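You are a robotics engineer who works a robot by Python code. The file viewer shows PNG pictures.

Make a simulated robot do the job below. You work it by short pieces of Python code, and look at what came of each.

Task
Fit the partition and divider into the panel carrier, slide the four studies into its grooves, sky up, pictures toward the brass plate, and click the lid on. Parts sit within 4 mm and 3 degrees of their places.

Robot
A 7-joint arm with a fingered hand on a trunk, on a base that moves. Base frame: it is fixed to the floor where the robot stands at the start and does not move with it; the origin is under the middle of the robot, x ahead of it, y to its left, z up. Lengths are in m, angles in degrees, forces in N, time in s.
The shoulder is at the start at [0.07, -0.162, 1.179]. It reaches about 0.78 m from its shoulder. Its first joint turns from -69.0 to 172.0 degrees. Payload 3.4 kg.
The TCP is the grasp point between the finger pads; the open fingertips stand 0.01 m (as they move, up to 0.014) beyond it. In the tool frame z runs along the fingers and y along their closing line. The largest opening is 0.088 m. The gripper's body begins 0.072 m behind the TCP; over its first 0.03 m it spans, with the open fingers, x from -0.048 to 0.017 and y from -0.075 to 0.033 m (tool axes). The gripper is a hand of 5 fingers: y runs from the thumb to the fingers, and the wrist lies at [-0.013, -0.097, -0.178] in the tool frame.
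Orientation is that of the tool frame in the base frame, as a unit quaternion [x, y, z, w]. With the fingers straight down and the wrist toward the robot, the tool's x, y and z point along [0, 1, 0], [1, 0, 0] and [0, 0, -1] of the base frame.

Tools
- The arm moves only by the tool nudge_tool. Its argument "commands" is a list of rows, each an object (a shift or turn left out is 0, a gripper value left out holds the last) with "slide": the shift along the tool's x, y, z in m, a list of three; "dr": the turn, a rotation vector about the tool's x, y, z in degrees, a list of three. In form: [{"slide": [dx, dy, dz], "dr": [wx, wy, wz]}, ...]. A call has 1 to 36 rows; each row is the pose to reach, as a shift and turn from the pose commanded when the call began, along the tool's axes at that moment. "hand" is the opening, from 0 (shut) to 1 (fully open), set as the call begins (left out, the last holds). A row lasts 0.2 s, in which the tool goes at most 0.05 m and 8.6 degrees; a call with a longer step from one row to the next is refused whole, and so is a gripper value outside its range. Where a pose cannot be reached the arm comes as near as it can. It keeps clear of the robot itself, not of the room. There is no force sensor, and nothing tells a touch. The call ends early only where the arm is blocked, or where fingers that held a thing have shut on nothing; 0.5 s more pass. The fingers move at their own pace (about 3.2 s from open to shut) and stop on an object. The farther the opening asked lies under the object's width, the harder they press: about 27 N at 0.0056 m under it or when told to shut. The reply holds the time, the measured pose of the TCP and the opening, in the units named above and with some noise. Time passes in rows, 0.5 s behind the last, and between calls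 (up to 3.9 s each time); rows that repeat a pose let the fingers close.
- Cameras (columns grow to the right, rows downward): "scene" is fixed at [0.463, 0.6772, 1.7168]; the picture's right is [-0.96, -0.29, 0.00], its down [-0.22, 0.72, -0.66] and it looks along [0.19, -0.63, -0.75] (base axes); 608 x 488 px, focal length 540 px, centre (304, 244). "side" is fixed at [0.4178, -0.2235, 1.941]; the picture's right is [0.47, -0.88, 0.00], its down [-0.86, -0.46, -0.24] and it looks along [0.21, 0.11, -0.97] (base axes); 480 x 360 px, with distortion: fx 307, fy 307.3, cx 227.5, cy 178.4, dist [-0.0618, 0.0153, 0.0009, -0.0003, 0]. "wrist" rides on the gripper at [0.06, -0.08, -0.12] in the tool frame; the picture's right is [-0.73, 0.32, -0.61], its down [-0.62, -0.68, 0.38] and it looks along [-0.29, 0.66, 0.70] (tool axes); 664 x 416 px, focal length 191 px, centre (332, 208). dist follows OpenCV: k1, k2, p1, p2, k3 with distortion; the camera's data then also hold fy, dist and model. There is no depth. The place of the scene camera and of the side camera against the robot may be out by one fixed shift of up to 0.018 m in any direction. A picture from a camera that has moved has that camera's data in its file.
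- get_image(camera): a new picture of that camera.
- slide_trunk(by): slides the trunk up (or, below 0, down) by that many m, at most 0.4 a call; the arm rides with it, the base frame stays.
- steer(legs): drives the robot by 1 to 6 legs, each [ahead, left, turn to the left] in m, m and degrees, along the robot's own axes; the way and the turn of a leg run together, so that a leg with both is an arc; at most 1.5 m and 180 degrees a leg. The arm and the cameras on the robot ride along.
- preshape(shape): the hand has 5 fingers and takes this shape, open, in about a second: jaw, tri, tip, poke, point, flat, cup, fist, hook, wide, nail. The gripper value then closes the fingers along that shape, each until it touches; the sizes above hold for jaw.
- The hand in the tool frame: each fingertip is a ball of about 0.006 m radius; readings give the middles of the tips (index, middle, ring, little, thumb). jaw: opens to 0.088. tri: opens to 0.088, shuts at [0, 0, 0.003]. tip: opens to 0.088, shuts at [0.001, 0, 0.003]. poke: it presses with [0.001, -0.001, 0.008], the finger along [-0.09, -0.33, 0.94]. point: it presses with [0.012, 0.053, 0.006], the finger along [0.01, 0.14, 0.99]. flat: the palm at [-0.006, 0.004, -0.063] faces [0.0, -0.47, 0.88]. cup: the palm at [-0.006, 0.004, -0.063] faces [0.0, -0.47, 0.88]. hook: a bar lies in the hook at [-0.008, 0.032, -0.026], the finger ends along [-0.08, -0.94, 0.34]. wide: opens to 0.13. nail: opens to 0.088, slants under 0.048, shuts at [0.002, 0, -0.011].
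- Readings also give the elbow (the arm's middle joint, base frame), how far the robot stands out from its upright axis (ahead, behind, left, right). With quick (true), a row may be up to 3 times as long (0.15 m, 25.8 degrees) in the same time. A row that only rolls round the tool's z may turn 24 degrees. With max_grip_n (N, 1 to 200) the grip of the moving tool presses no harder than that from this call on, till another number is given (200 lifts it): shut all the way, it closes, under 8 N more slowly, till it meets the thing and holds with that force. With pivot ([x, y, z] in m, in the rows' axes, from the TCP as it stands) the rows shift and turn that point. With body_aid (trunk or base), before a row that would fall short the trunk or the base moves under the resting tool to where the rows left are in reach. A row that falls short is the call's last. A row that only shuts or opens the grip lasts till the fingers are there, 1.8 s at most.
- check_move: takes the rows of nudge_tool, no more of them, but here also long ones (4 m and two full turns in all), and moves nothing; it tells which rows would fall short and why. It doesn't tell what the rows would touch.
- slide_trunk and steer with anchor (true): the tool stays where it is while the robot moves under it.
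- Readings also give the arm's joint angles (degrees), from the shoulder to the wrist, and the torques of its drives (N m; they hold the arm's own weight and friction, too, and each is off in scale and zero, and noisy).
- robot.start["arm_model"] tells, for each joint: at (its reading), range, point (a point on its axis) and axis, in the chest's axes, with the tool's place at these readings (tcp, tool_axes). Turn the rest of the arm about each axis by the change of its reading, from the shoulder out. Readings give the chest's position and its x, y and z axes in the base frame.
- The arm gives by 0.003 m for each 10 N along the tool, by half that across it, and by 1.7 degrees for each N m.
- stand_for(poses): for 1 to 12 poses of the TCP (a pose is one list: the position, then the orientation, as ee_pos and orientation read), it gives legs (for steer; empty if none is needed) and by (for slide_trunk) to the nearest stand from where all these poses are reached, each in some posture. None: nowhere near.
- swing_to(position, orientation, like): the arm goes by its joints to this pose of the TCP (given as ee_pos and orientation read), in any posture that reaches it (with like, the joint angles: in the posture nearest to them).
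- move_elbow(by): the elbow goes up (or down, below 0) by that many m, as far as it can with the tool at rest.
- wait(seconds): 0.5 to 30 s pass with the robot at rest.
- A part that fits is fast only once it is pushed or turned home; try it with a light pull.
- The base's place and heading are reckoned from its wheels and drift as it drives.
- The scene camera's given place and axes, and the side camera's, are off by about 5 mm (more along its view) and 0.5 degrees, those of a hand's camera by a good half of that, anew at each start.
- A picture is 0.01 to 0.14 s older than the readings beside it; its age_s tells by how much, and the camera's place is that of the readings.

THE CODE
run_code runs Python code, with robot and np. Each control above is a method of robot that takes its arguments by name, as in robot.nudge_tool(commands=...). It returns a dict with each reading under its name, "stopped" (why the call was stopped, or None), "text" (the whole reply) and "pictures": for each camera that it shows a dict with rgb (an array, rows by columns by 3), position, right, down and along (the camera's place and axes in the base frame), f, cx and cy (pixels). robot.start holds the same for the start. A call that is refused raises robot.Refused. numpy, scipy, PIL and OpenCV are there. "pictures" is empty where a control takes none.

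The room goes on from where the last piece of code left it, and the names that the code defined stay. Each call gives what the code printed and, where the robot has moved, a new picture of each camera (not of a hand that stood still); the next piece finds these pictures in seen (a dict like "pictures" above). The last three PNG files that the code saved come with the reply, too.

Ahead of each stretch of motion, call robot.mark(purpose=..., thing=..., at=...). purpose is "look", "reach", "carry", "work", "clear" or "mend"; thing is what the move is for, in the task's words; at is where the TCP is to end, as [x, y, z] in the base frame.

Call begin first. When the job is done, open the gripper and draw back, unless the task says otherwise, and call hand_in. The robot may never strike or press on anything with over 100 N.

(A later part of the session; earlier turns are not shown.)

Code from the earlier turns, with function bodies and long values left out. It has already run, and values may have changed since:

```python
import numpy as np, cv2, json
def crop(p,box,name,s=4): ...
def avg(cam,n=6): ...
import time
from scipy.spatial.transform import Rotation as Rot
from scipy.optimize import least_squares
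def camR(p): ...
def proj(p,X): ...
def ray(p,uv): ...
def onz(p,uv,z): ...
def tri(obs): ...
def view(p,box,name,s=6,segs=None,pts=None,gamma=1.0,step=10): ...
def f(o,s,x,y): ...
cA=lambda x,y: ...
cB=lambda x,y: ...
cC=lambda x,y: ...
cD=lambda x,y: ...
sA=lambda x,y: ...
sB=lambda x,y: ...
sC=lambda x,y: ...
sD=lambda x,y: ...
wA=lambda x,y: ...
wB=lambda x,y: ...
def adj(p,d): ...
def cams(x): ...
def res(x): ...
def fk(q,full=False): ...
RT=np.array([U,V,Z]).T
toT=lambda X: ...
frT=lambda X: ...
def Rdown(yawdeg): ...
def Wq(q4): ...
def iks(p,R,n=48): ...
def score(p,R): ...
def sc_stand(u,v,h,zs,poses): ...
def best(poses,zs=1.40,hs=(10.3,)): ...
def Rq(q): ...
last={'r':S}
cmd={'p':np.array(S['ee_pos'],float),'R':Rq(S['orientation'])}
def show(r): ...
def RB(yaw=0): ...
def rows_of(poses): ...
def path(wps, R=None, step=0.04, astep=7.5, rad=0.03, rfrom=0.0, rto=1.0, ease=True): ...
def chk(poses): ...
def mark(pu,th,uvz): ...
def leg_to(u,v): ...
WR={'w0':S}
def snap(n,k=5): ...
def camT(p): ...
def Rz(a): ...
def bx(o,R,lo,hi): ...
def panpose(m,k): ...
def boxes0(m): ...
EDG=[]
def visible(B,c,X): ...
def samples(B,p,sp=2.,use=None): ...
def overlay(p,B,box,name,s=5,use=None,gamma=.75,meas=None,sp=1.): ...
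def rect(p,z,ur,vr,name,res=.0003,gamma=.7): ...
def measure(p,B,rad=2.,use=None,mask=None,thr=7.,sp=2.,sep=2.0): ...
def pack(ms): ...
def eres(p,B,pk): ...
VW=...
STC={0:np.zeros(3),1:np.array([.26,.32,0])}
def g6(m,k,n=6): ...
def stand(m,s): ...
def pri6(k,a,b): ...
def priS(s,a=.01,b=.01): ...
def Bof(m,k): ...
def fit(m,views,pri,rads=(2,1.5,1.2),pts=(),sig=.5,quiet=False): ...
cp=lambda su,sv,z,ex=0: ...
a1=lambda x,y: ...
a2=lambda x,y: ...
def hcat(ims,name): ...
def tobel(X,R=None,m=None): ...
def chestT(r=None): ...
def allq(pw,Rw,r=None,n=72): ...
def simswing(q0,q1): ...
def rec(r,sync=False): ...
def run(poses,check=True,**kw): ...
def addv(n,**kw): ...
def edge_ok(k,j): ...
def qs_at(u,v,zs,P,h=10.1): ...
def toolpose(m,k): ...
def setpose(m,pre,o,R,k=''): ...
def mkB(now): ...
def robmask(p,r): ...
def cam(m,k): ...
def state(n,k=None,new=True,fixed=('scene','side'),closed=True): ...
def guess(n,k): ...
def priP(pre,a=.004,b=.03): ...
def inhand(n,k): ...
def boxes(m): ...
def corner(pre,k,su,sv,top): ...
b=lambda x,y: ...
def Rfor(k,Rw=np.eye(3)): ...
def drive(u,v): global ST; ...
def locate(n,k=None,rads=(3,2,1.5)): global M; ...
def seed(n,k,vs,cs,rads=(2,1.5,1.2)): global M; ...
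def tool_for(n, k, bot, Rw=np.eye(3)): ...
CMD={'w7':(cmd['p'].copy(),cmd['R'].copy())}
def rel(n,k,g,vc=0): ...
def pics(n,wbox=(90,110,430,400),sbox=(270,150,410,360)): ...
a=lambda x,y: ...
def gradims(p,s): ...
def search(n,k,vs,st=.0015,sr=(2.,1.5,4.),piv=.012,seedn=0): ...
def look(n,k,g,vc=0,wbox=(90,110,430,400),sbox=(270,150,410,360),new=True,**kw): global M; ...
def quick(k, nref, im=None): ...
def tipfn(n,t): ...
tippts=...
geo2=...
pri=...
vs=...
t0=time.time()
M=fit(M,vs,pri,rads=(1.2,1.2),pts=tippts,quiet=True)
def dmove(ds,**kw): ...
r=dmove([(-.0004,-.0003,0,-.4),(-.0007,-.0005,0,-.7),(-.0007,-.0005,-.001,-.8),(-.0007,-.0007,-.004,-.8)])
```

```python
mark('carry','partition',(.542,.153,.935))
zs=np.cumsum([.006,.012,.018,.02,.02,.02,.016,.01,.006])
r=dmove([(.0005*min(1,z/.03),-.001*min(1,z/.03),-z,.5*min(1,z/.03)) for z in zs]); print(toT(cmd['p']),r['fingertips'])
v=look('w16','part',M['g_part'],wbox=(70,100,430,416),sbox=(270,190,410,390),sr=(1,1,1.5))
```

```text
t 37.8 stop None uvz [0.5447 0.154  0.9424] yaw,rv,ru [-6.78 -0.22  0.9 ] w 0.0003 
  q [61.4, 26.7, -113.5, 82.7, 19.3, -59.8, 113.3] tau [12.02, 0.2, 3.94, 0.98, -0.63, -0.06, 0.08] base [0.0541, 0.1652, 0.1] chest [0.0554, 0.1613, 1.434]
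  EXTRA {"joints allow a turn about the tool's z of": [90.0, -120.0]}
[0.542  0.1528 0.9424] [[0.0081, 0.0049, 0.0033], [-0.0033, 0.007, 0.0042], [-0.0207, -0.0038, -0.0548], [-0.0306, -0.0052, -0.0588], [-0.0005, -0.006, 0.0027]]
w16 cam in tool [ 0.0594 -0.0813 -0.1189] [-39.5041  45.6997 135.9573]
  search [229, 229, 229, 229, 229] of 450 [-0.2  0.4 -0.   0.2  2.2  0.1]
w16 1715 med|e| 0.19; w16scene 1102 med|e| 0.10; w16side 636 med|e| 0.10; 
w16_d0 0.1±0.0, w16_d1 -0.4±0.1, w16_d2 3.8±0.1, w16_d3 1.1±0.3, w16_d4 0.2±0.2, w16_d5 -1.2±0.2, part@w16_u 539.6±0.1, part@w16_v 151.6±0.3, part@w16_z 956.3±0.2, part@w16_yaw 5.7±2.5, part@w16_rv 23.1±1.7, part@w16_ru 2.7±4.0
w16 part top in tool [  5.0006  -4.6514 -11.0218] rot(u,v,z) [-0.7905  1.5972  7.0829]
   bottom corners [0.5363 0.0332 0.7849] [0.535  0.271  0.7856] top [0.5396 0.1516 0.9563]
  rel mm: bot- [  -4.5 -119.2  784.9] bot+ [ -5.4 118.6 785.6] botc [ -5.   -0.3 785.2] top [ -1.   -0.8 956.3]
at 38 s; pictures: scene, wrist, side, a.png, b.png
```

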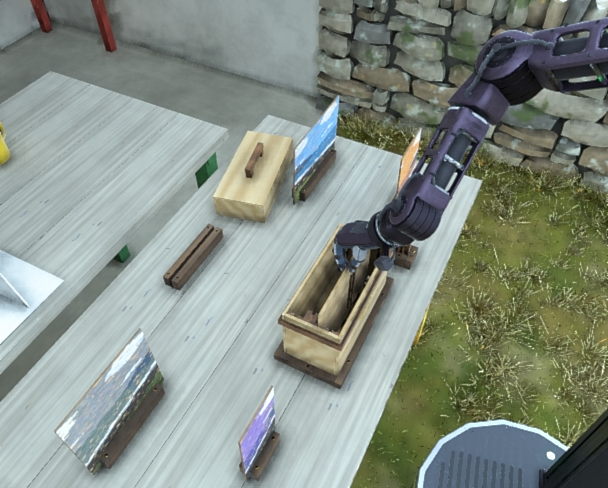

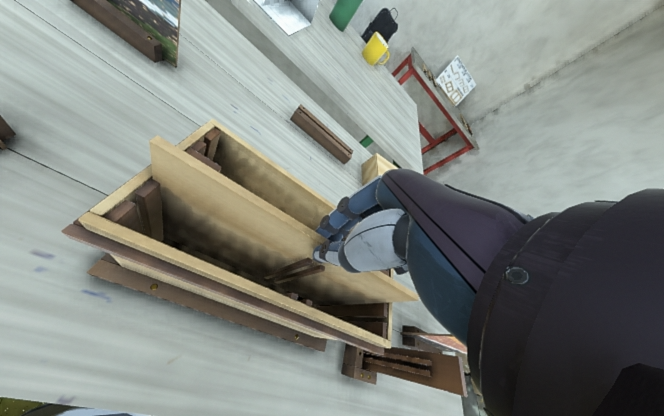

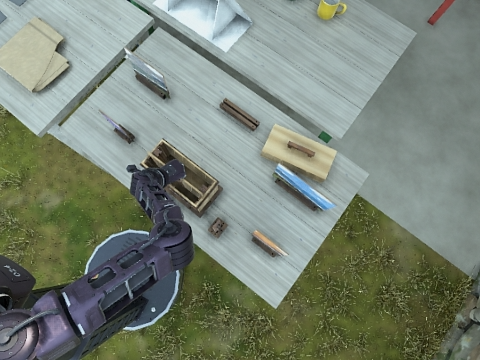

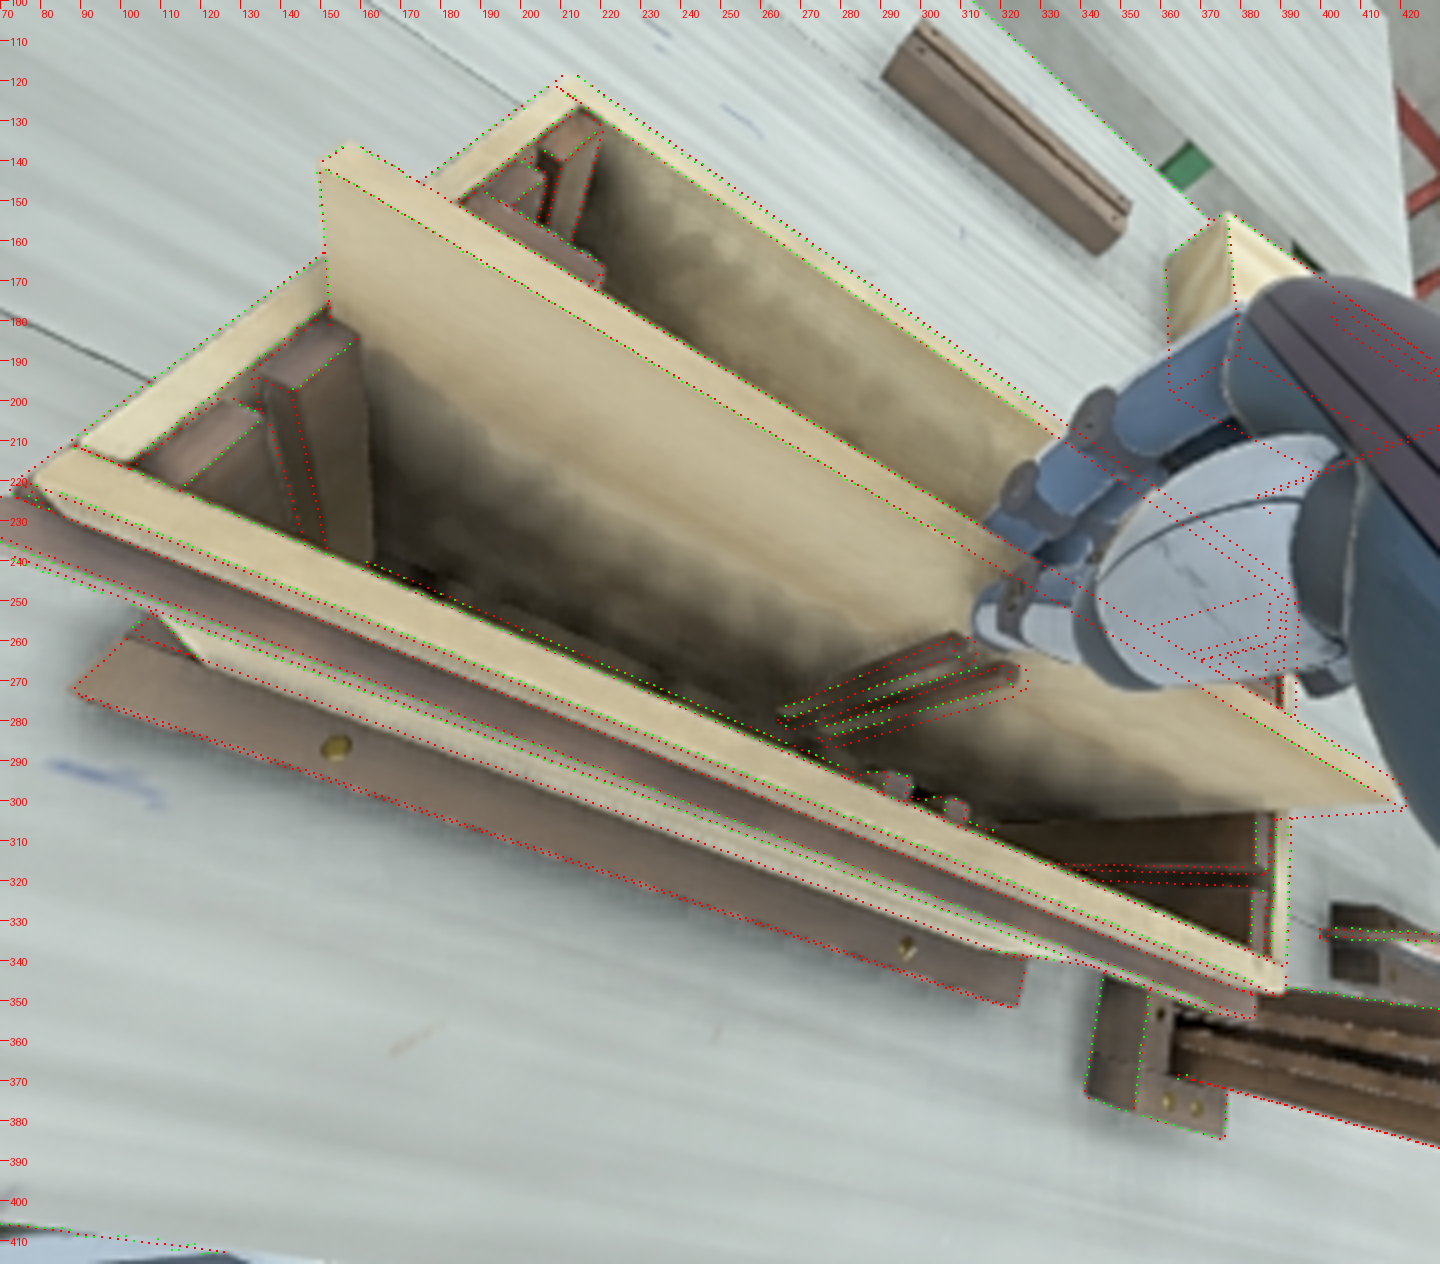

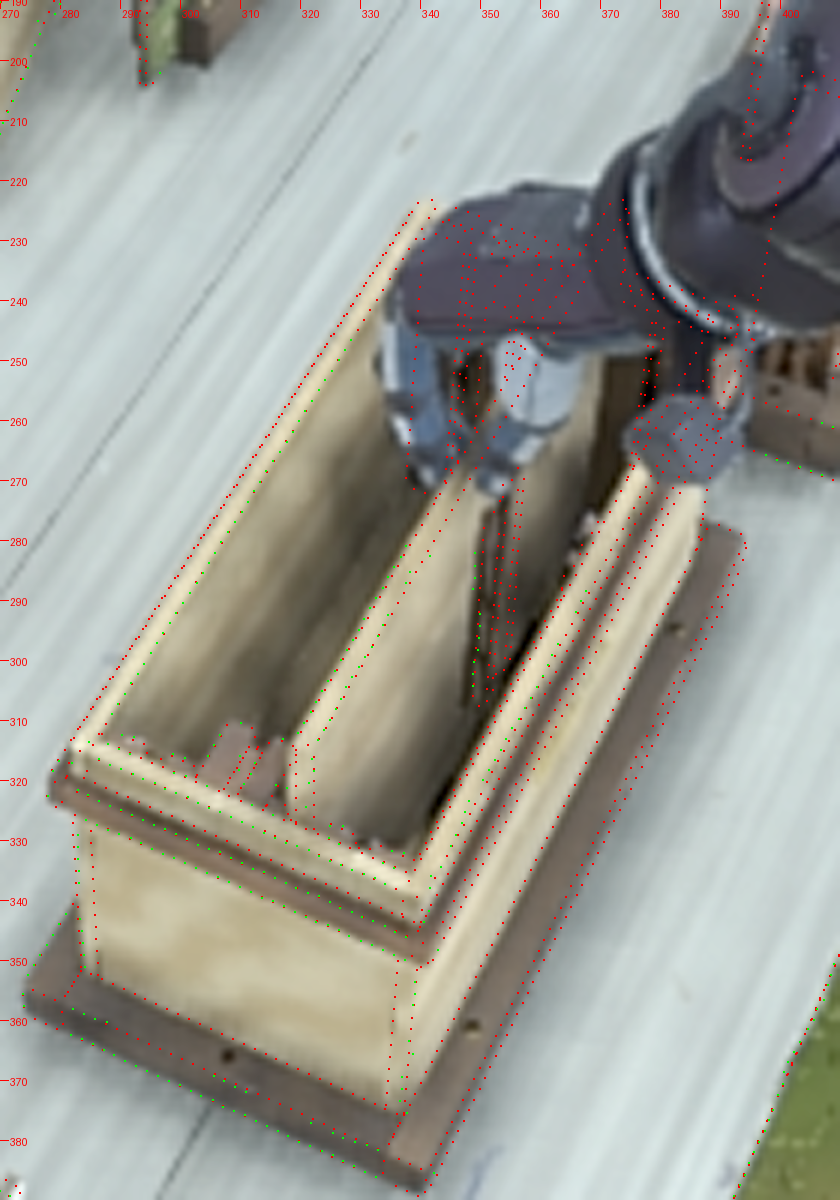

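```python
def force(r,r0):
    q=np.array(r['joint angles']); p,_=fk(q); Jm=np.array([(fk(q+np.eye(7)[i]*.1)[0]-p)/np.radians(.1) for i in range(7)])
    w=1/np.array([.5,.5,.4,.4,.15,.12,.1]); F=np.linalg.lstsq(Jm*w[:,None],(np.array(r['joint torques'])-r0['joint torques'])*w,rcond=None)[0]
    return toT(chestT(r)[1]@F).round(1)
print('earlier catch',force(WR['w13'],WR['w15']))
mark('work','partition',(.542,.153,.931))
r0=last['r']
r=dmove([(0,0,-.004),(0,0,-.008),(0,0,-.011)]); print('lag',toT(r['ee_pos']-cmd['p']),'F',force(r,r0),r['fingertips'])
```

```text
earlier catch [-1.5 -5.4 -4.9]
t 38.7 stop None uvz [0.5429 0.1532 0.9351] yaw,rv,ru [-6.69 -0.62  0.83] w 0.0003 
  q [60.2, 25.9, -113.2, 80.5, 18.4, -58.7, 113.4] tau [8.2, -0.93, 2.39, 1.68, 0.05, 0.59, 0.02] base [0.0541, 0.1652, 0.1] chest [0.054, 0.1614, 1.4344]
  EXTRA {"joints allow a turn about the tool's z of": [80.0, -120.0]}
lag [0.0009 0.0005 0.0037] F [-1.2  1.9 -7.7] [[0.0081, 0.0049, 0.0033], [-0.0033, 0.007, 0.0042], [-0.0207, -0.0038, -0.0548], [-0.0306, -0.0052, -0.0588], [-0.0005, -0.006, 0.0027]]
at 39 s; pictures: scene, wrist, side
```

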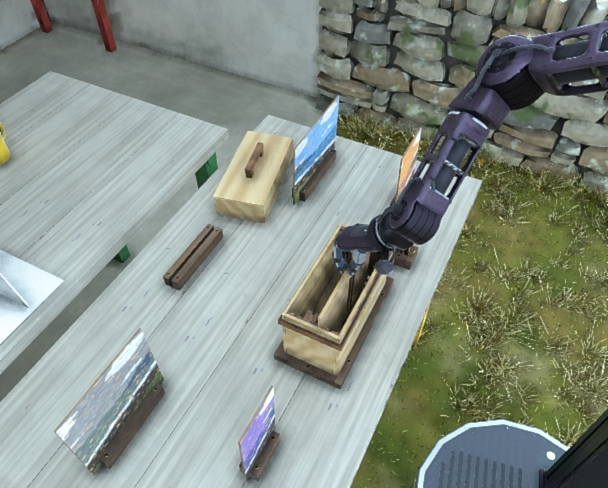

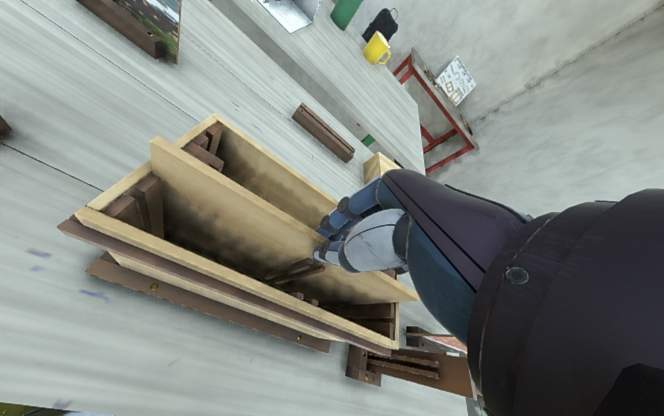

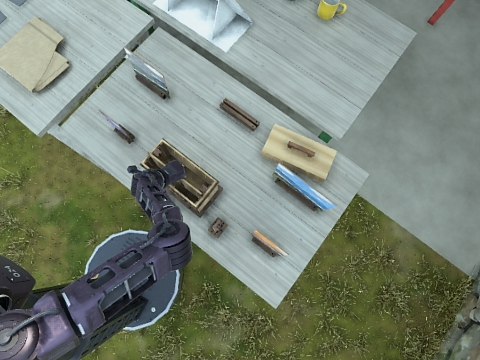

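```python
_eo2=edge_ok
NOBOT=set()
def edge_ok(k,j):
    if k in NOBOT and j//4!=2 and EDG[j][0][2]<0: return False
    return _eo2(k,j)
def seated(n,k,g,vc=0,z=.947,yaw=0,new=True,wbox=(70,100,430,416),closed=True):
    global M
    NOBOT.add(k); CMD[n]=(cmd['p'].copy(),cmd['R'].copy())
    vs=state(n,k,new,closed=closed); pre=k+'@'+n
    setpose(M,pre,np.array([M['cu'],M['cv'],0])+Rz(M['cyaw'])@[g,vc,z],Rz(M['cyaw']+yaw))
    VW[n]['use']=lambda b:not b.startswith(k)
    M=fit(M,[n],pri6(n+'_d',.002,.004),rads=(4,3,2,1.5,1.2),quiet=True); VW[n]['use']=None
    M=fit(M,vs,{pre+'_u':(None,.0005),pre+'_v':(None,.001),pre+'_z':(None,.004),pre+'_yaw':(None,.004),pre+'_rv':(None,.004),pre+'_ru':(None,.01)},rads=(4,3,2,1.5,1.2)); inhand(n,k); rel(n,k,g,vc); pics(n,wbox,(270,190,410,390))
seated('w17','part',M['g_part'])
```

```text
w17 cam in tool [ 0.0604 -0.0782 -0.1193] [-39.3498  45.5938 136.1444]
w17 1655 med|e| 0.19; w17scene 1105 med|e| 0.10; w17side 625 med|e| 0.10; 
part@w17_u 540.6±0.1, part@w17_v 153.4±0.2, part@w17_z 946.6±0.2, part@w17_yaw 5.6±1.3, part@w17_rv 0.9±2.2, part@w17_ru 0.7±2.4
w17 part top in tool [ 5.9803 -3.7662 -9.8455] rot(u,v,z) [-0.7796  0.5882  7.1699]
   bottom corners [0.5411 0.0346 0.7753] [0.5398 0.2725 0.7755] top [0.5406 0.1534 0.9466]
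  rel mm: bot- [   0.3 -117.8  775.3] bot+ [ -0.6 120.  775.5] botc [ -0.2   1.1 775.4] top [ -0.    1.  946.6]
at 39 s; pictures: a.png, b.png
```

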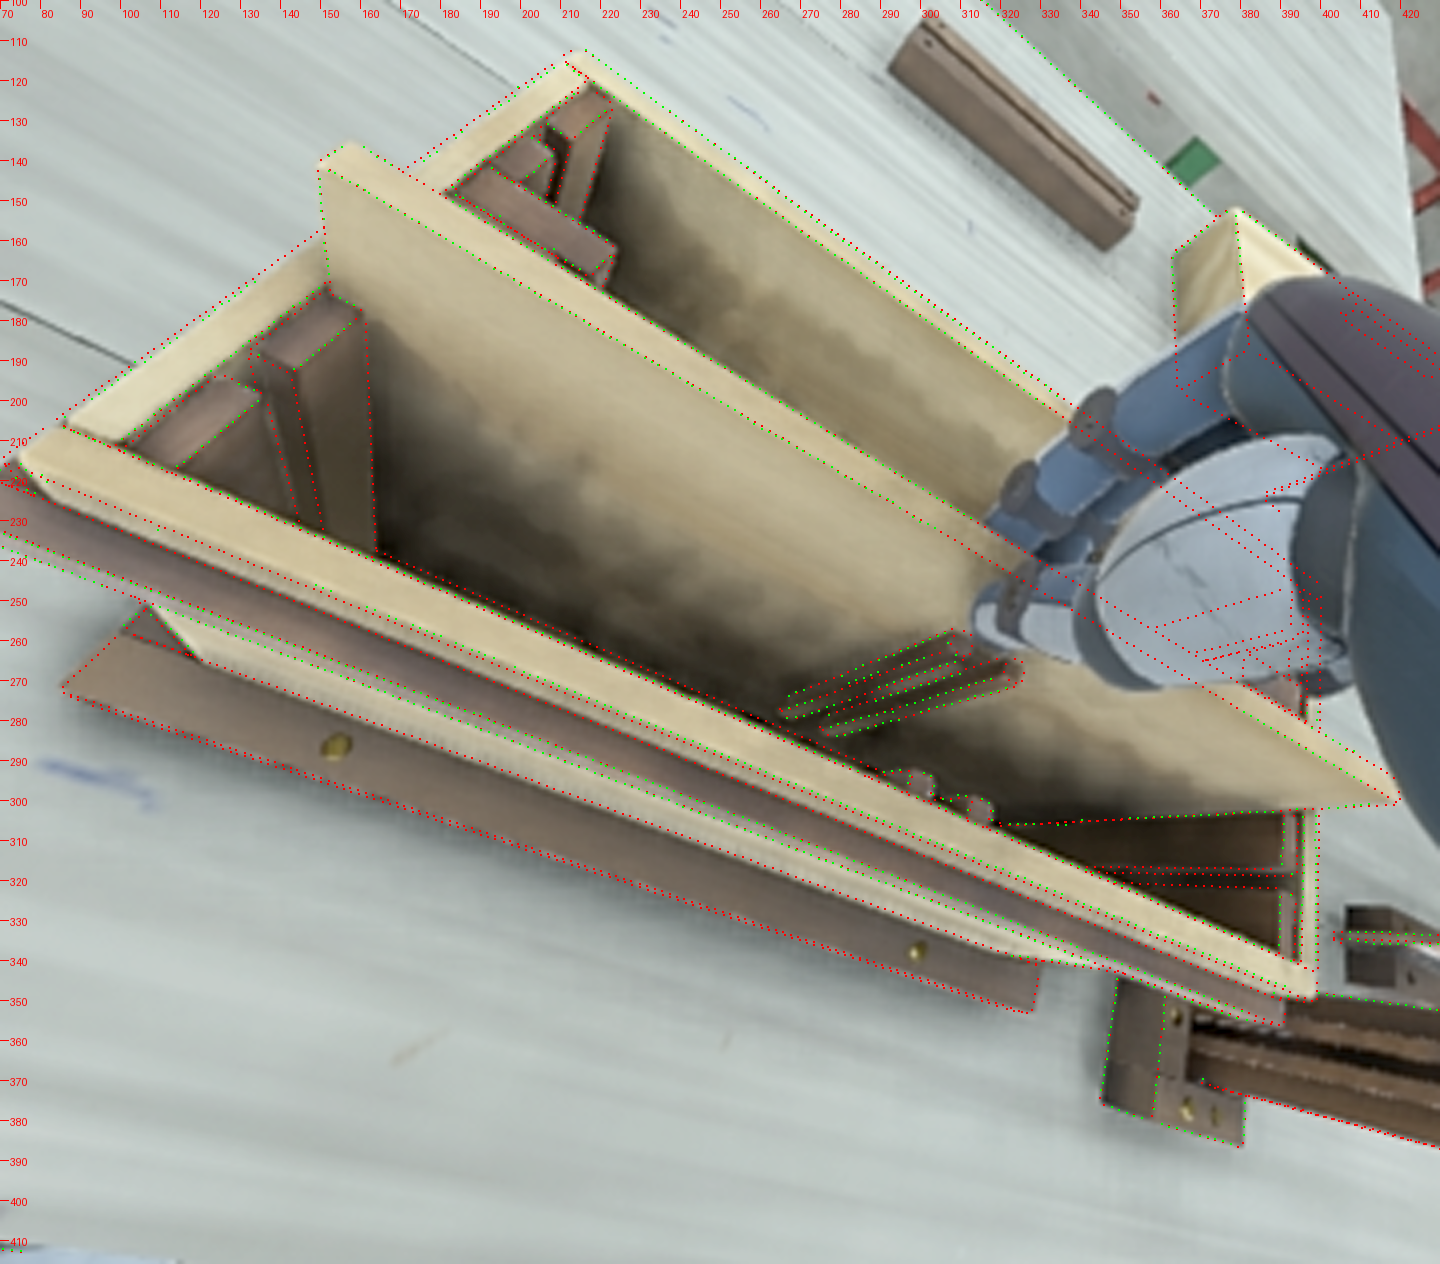

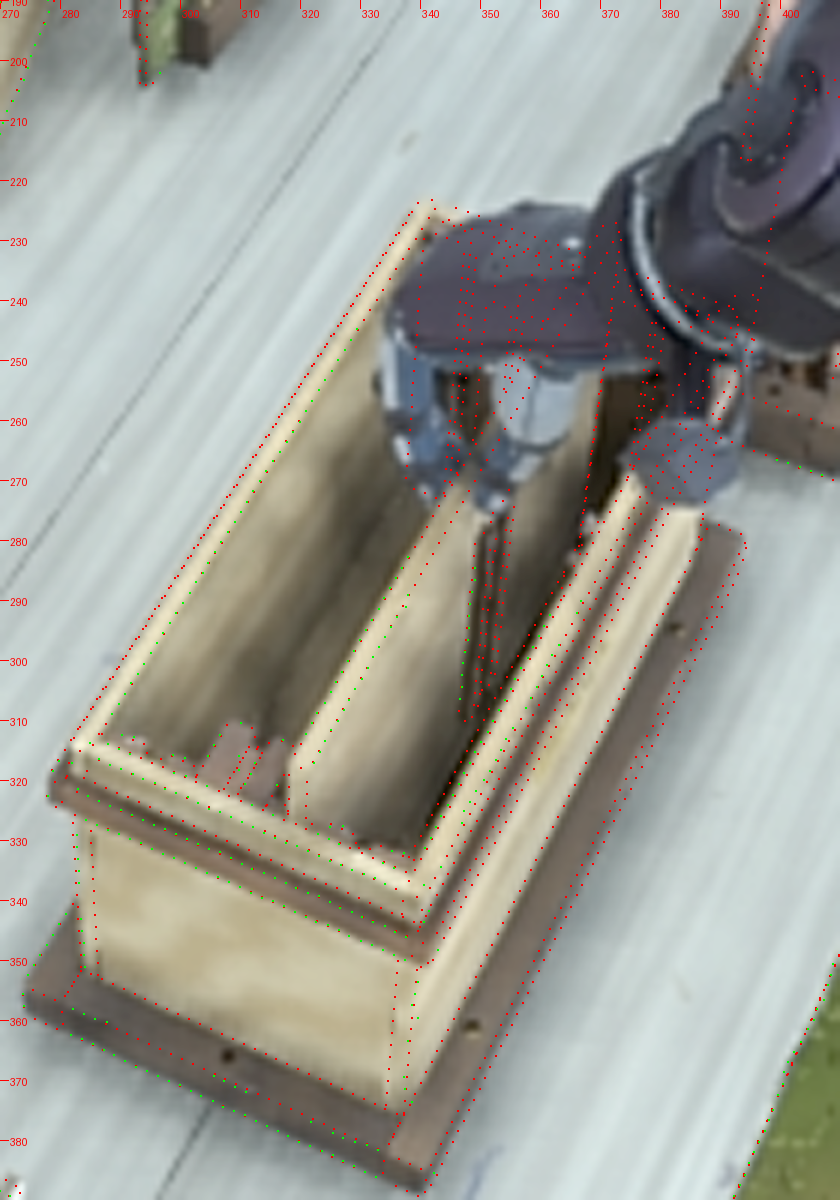

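```python
r=dmove([(0,-.0015,.004)])
mark('clear','partition',(.54,.15,.99))
ps=[(cmd['p'],cmd['R'])]+path([toT(cmd['p'])+[0,0,.03]],step=.015)
r=run(ps,hand=.3)
mark('reach','divider',(.494,-.058,.928))
g=tobel((.494,-.066,.975))
r=run(path([toT(cmd['p'])+[0,-.01,.035],g+[0,.03,.025],g],RB(90),step=.03,astep=8,rfrom=.08,rto=1))
v=state('w18',closed=False)
M=fit(M,['w18'],pri6('w18_d',.002,.004),rads=(4,3,2,1.5,1.2))
print(toolpose(M,'w18')[0]); pics('w18',(60,60,430,416),(270,190,450,390))
```

```text
t 39.7 stop None uvz [0.5426 0.1535 0.9356] yaw,rv,ru [-6.69 -0.46  0.82] w 0.0003 
  q [60.3, 26.2, -113.1, 81.1, 18.5, -58.8, 113.3] tau [10.72, 1.71, 2.85, 0.31, -0.35, -0.23, 0.0] base [0.0541, 0.1652, 0.1] chest [0.0562, 0.1628, 1.4351]
  EXTRA {"joints allow a turn about the tool's z of": [90.0, -120.0]}
t 42.7 stop None uvz [0.5425 0.1525 0.9646] yaw,rv,ru [-6.69 -0.46  0.82] w 0.0259 
  q [63.9, 28.5, -113.3, 87.6, 20.7, -62.4, 112.6] tau [12.18, 0.0, 3.59, 0.72, -0.33, -0.2, 0.01] base [0.0541, 0.1652, 0.1] chest [0.0561, 0.1627, 1.4347]
  EXTRA {"joints allow a turn about the tool's z of": [100.0, -130.0]}
t 46.1 stop None uvz [ 0.4942 -0.0576  0.9733] yaw,rv,ru [90.2   0.15  0.33] w 0.0258 
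  q [71.6, 55.2, -128.1, 66.6, -15.7, 41.5, 60.2] tau [9.91, 2.15, 2.72, -0.51, 0.32, 0.25, 0.02] base [0.0541, 0.1652, 0.1] chest [0.0552, 0.1614, 1.4341]
  EXTRA {"joints allow a turn about the tool's z of": [200.0, -240.0]}
w18 cam in tool [ 0.0596 -0.0799 -0.1208] [-39.307   45.554  136.0728]
w18 671 med|e| 0.11; 
w18_d0 -2.6±0.2, w18_d1 1.8±0.2, w18_d2 2.2±0.2, w18_d3 0.9±0.5, w18_d4 -2.7±0.5, w18_d5 -3.1±0.3
[ 0.4927 -0.065   0.9765]
Traceback (most recent call last):
  File "code43", line 11, in <module>
    print(toolpose(M,'w18')[0]); pics('w18',(60,60,430,416),(270,190,450,390))
                                 ~~~~^^^^^^^^^^^^^^^^^^^^^^^^^^^^^^^^^^^^^^^^^
  File "code28", line 25, in pics
    overlay(cam(M,n+'scene'),Bof(M,n),sbox,'b.png',6,meas=VW[n+'scene']['ms'],sp=2.)
                                                          ~~~~~~~~~~~~~^^^^^^
KeyError: 'ms'
at 46 s; pictures: scene, wrist, side, a.png
```

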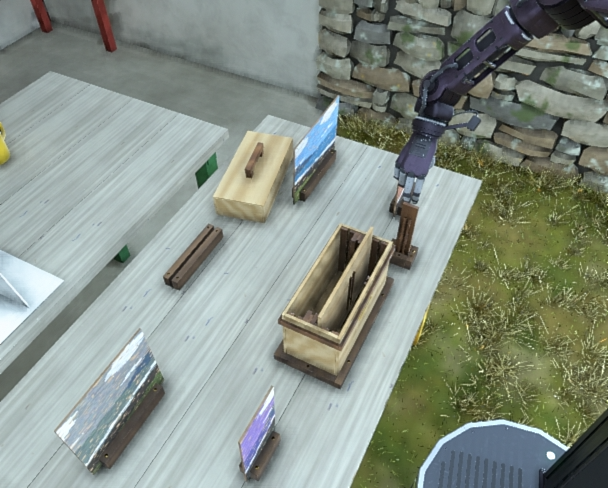

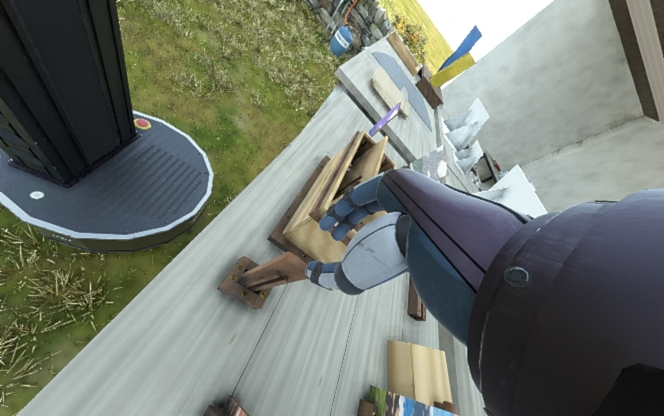

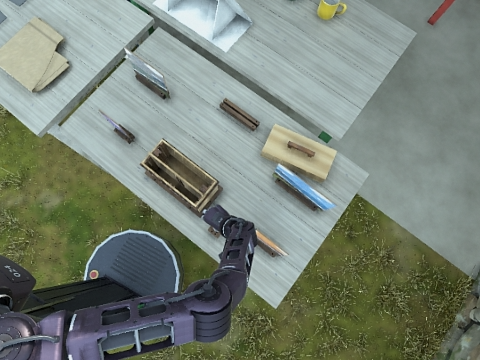

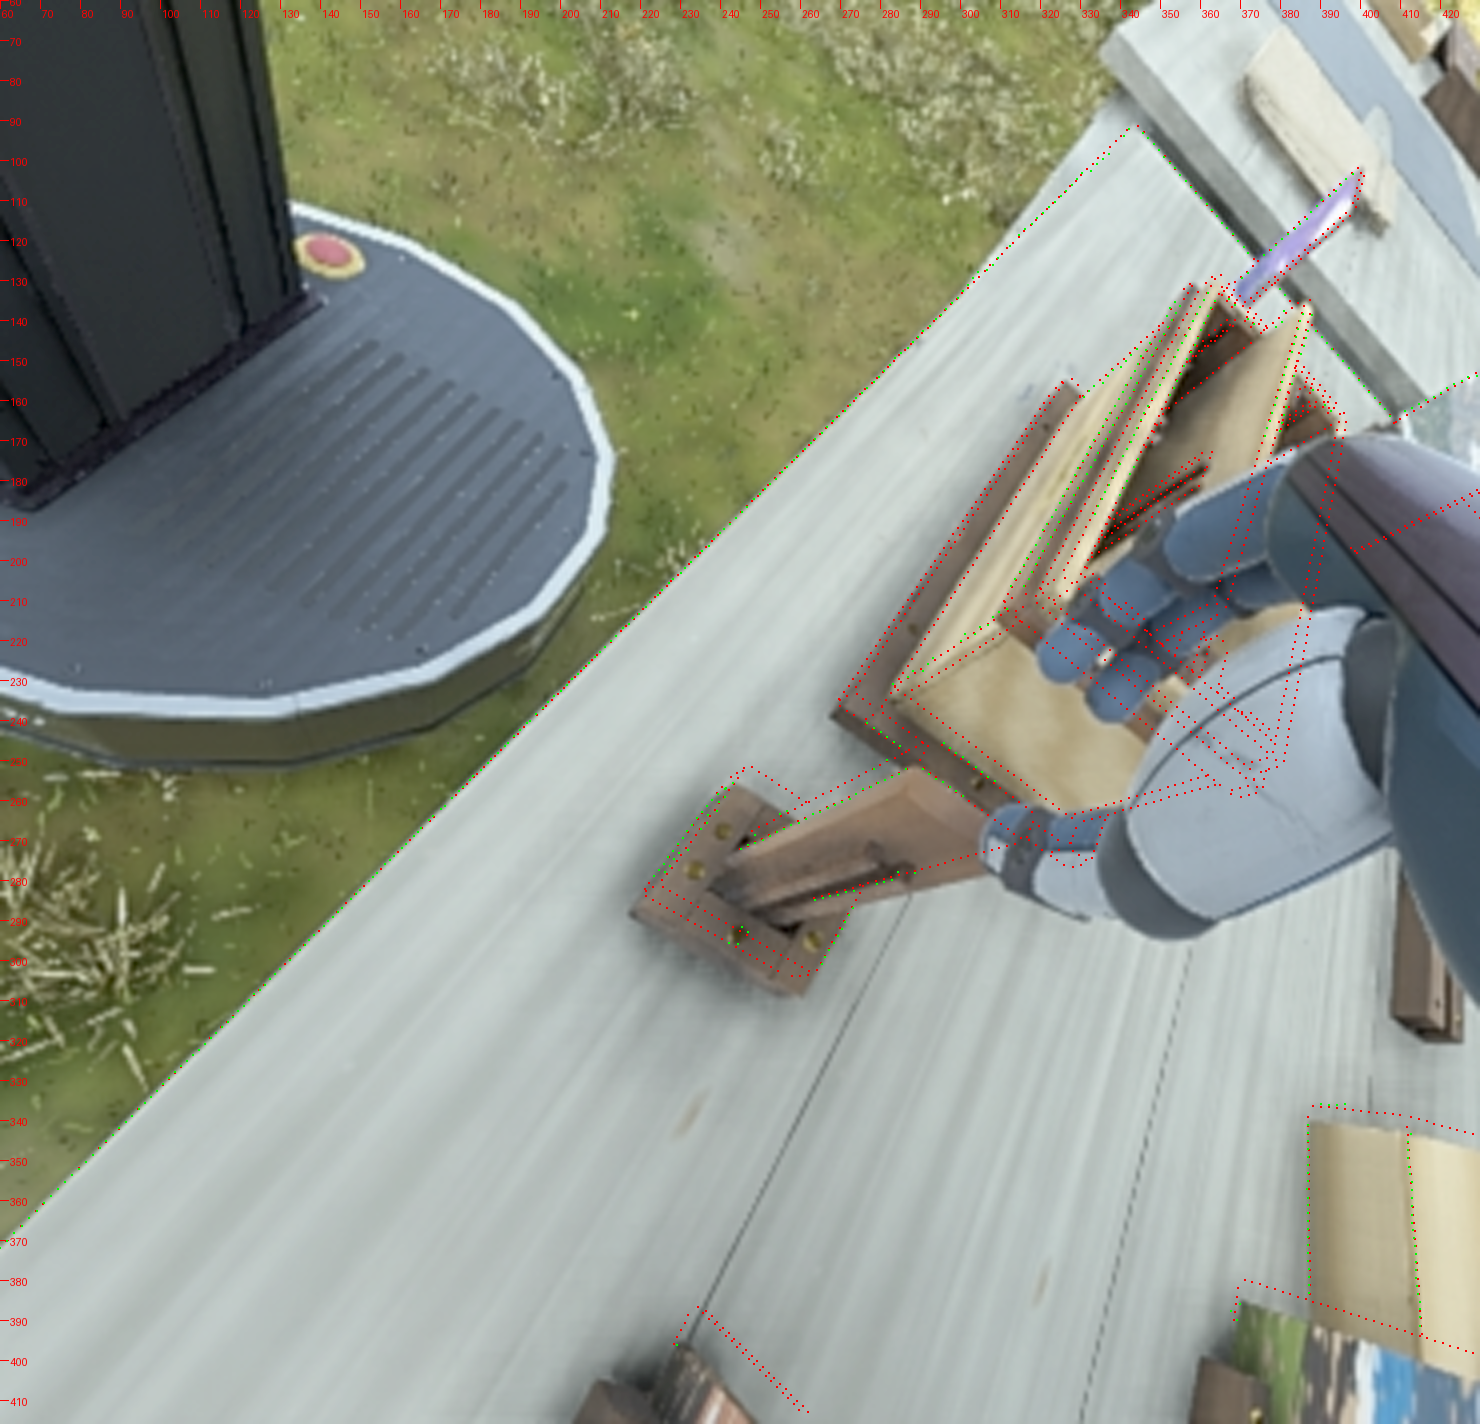

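```python
def pics(n,wbox=(90,110,430,400),sbox=(270,150,410,360),ws=4):
    overlay(cam(M,n),Bof(M,n),wbox,'a.png',ws,meas=VW[n].get('ms'),sp=2.)
    overlay(cam(M,n+'scene'),Bof(M,n),sbox,'b.png',6,meas=VW[n+'scene'].get('ms'),sp=2.)
def bc(n,k,s):
    def fn(m):
        o,R,h=Bof(m,n)[k]; return o+R@(h*np.array(s))
    return fn
a=lambda x,y:f((60,60),4,x,y); n='w18'
pts=[(n,bc(n,'dh',(-1,1,1)),a(738,782)),(n,bc(n,'dh',(1,-1,1)),a(803,996)),(n,bc(n,'dh',(-1,-1,-1)),a(628,913)),(n,bc(n,'pf',(-1,-1,-1)),a(830,716)),(n,bc(n,'lid',(-1,1,-1)),a(1308,1121)),(n,bc(n,'div',(1,1,1)),a(913,766)),(n,bc(n,'part',(0,1,1)),a(1306,302))]
M=fit(M,[n],pri6(n+'_d',.006,.006),rads=(0,),pts=pts)
VW[n]['use']=lambda b:b!='table'
M=fit(M,[n],pri6(n+'_d',.006,.006),rads=(2,1.5,1.2))
print(toolpose(M,n)[0]); pics(n,(190,90,450,416),(270,140,450,390))
```

```text
w18 0 ; 
w18_d0 -1.2±0.6, w18_d1 10.2±0.6, w18_d2 3.9±0.8, w18_d3 -2.7±2.0, w18_d4 3.7±2.0, w18_d5 -4.3±1.6
w18 542 med|e| 0.16; 
w18_d0 -2.5±0.2, w18_d1 9.9±0.4, w18_d2 1.7±0.5, w18_d3 0.7±1.3, w18_d4 -2.2±0.9, w18_d5 -4.6±0.4
[ 0.4929 -0.0571  0.9759]
at 46 s; pictures: a.png, b.png
```

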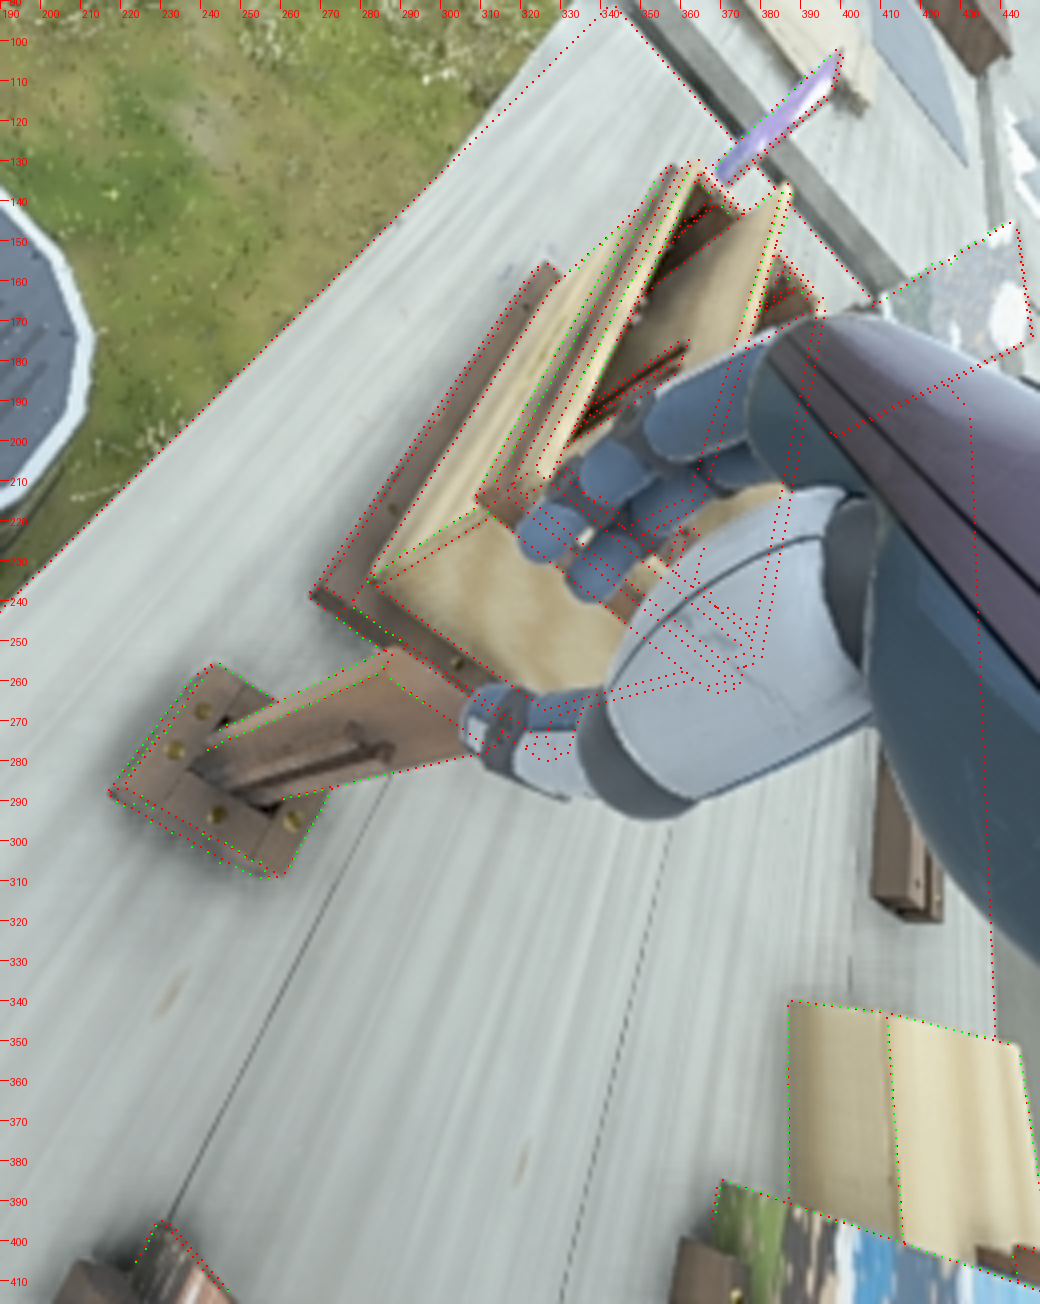

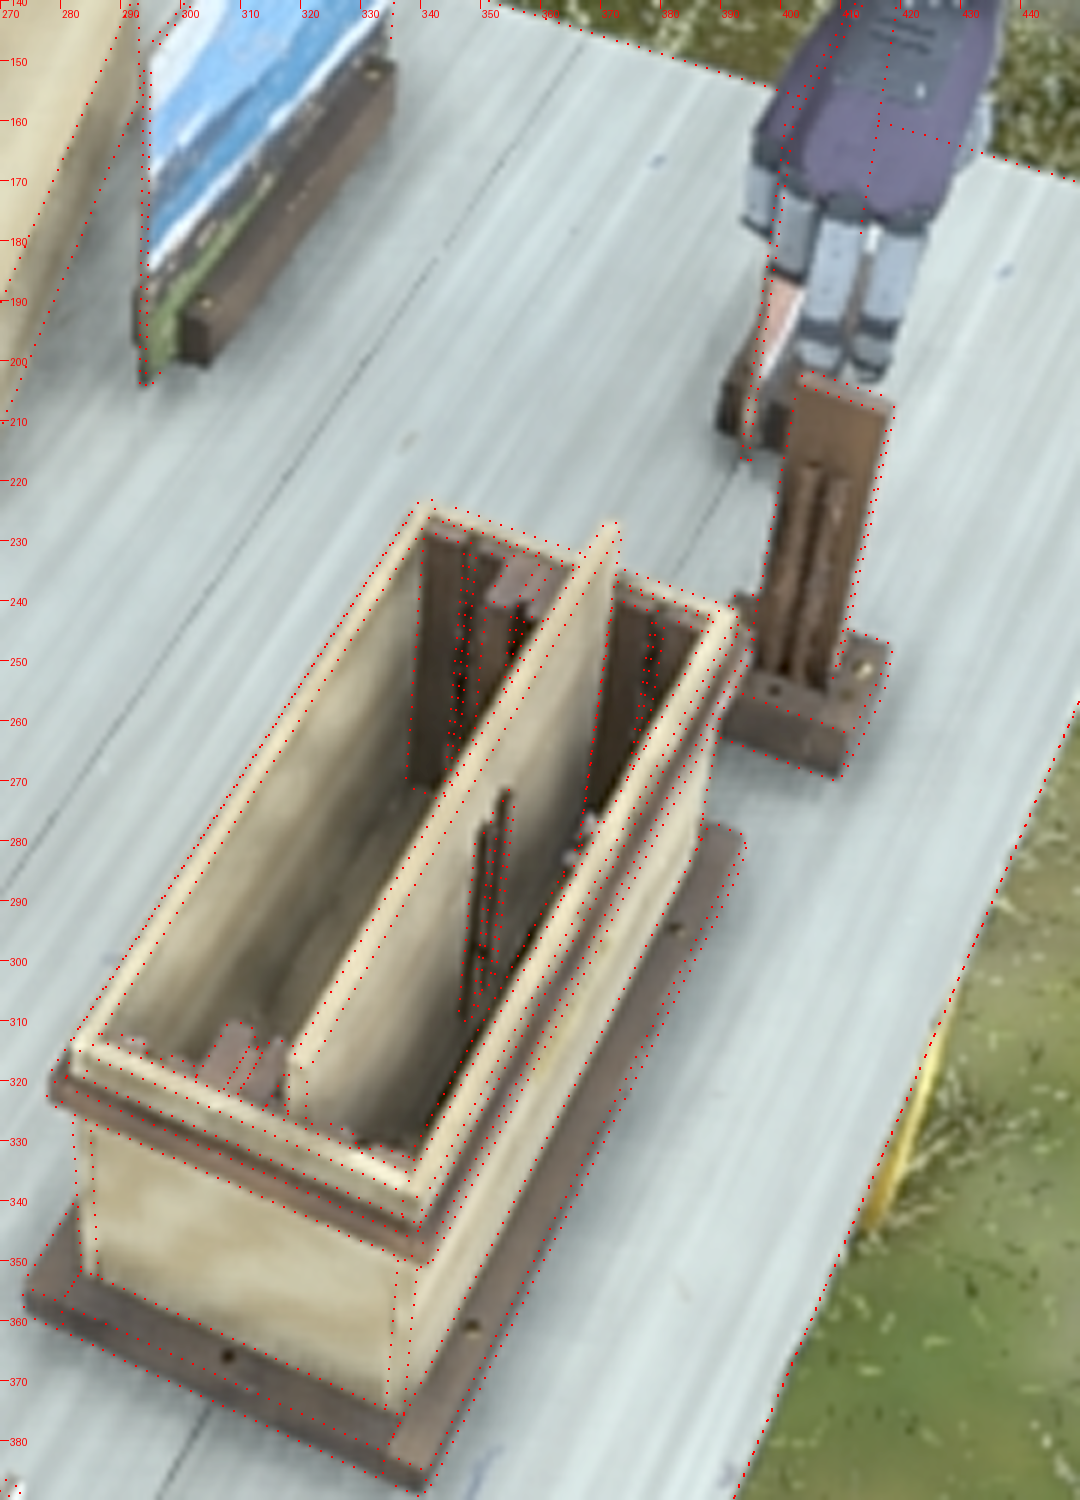

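```python
def stand(m,s):
    d=g6(m,f'S{s}_',3); R=Rz(d[2]); return R,STC[s]-R@STC[s]+[d[0],d[1],m.get('SZ',0)]
def recal(ns):
    global M
    true={n:cam(M,n) for n in VW if 'st' in VW[n]}
    ks=[f'mt{i}' for i in range(6)]+['SZ']+[f'S{s}_{i}' for s in STC for i in range(3)]
    sg=np.array([.003,.003,.006,.005,.005,.005,.02]+[.02]*(3*len(STC)))
    def dif(m,n):
        mm=dict(m); mm.update({f'{n}_d{i}':0 for i in range(6)}); p=cam(mm,n)
        return np.r_[true[n]['position']-p['position'],Rot.from_matrix(camR(true[n]).T@camR(p)).as_rotvec()]
    def rf(x):
        m=dict(M); m.update(zip(ks,x*sg))
        return np.concatenate([x]+[dif(m,n)/np.r_[[.0015]*3,[.0025]*3] for n in ns]+[(proj(cam(m,k),fn(m))[0]-uv)/.5 for k,fn,uv in tippts])
    s=least_squares(rf,np.array([M.get(k,0) for k in ks])/sg); M=dict(M); M.update(zip(ks,s.x*sg)); print({k:round(float(M[k])*1e3,1) for k in ks})
    for n in true:
        d=dif(M,n); M.update({f'{n}_d{i}':d[i] for i in range(6)})
        if n in ns: print(n,(d*1e3).round(1))
recal(['w0','w1','w2','w3','w4','w6','w7','w10','w15','w17','w18'])
inhand('w5','part');inhand('w15','part'); print(toolpose(M,'w18')[0],panpose(M,'div')[0])
r=last['r']; t,Rt=toolpose(M,'w18'); view(cam(M,'w18scene'),(385,160,440,225),'a.png',14,pts=t+np.array(r['fingertips'])@Rt.T)
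r=WR['w7']; t,Rt=toolpose(M,'w7'); view(cam(M,'w7scene'),(335,135,395,200),'b.png',14,pts=t+np.array(r['fingertips'])@Rt.T)
```

```text
{'mt0': -0.9, 'mt1': -1.6, 'mt2': 6.3, 'mt3': -8.3, 'mt4': 0.1, 'mt5': -5.7, 'SZ': 7.8, 'S0_0': -5.1, 'S0_1': -0.1, 'S0_2': -0.8, 'S1_0': -4.7, 'S1_1': -2.0, 'S1_2': 0.1, 'S2_0': -4.3, 'S2_1': -3.9, 'S2_2': -0.1}
w0 [-0.  -0.   1.5  0.8  1.1  0. ]
w1 [ 1.4  1.  -2.1 -0.1  0.3  0.4]
w2 [ 0.8 -0.1 -0.8  1.  -0.2  0.5]
w3 [-0.3 -0.3 -0.7 -1.2  0.1 -0.2]
w4 [-0.7 -0.4 -0.8  0.6 -2.9 -0.7]
w6 [-1.2 -0.2 -0.2 -0.3 -1.4 -0.3]
w7 [ 0.8 -0.9 -0.3 -1.   1.7  1.1]
w10 [ 0.2 -0.4  0.  -0.1  2.   2.2]
w15 [-0.3  0.6  0.7  0.9  0.7  1. ]
w17 [-0.7  0.6  1.7 -0.8  1.1 -1.2]
w18 [-0.   0.1  1.   0.4 -1.4 -3.1]
w5 part top in tool [ 1.9965  2.9614 -2.667 ] rot(u,v,z) [ 0.0123 -1.2315  0.1659]
   bottom corners [0.9123 0.0333 0.7712] [0.9116 0.2711 0.7714] top [0.9081 0.152  0.9424]
w15 part top in tool [ 2.0826  1.9752 -1.8049] rot(u,v,z) [-1.003   0.2811  6.9036]
   bottom corners [0.5403 0.0347 0.9098] [0.5411 0.2725 0.9093] top [0.5402 0.154  1.0807]
[ 0.4895 -0.0627  0.983 ] [ 0.4957 -0.066   0.9386]
at 46 s; pictures: a.png, b.png
```

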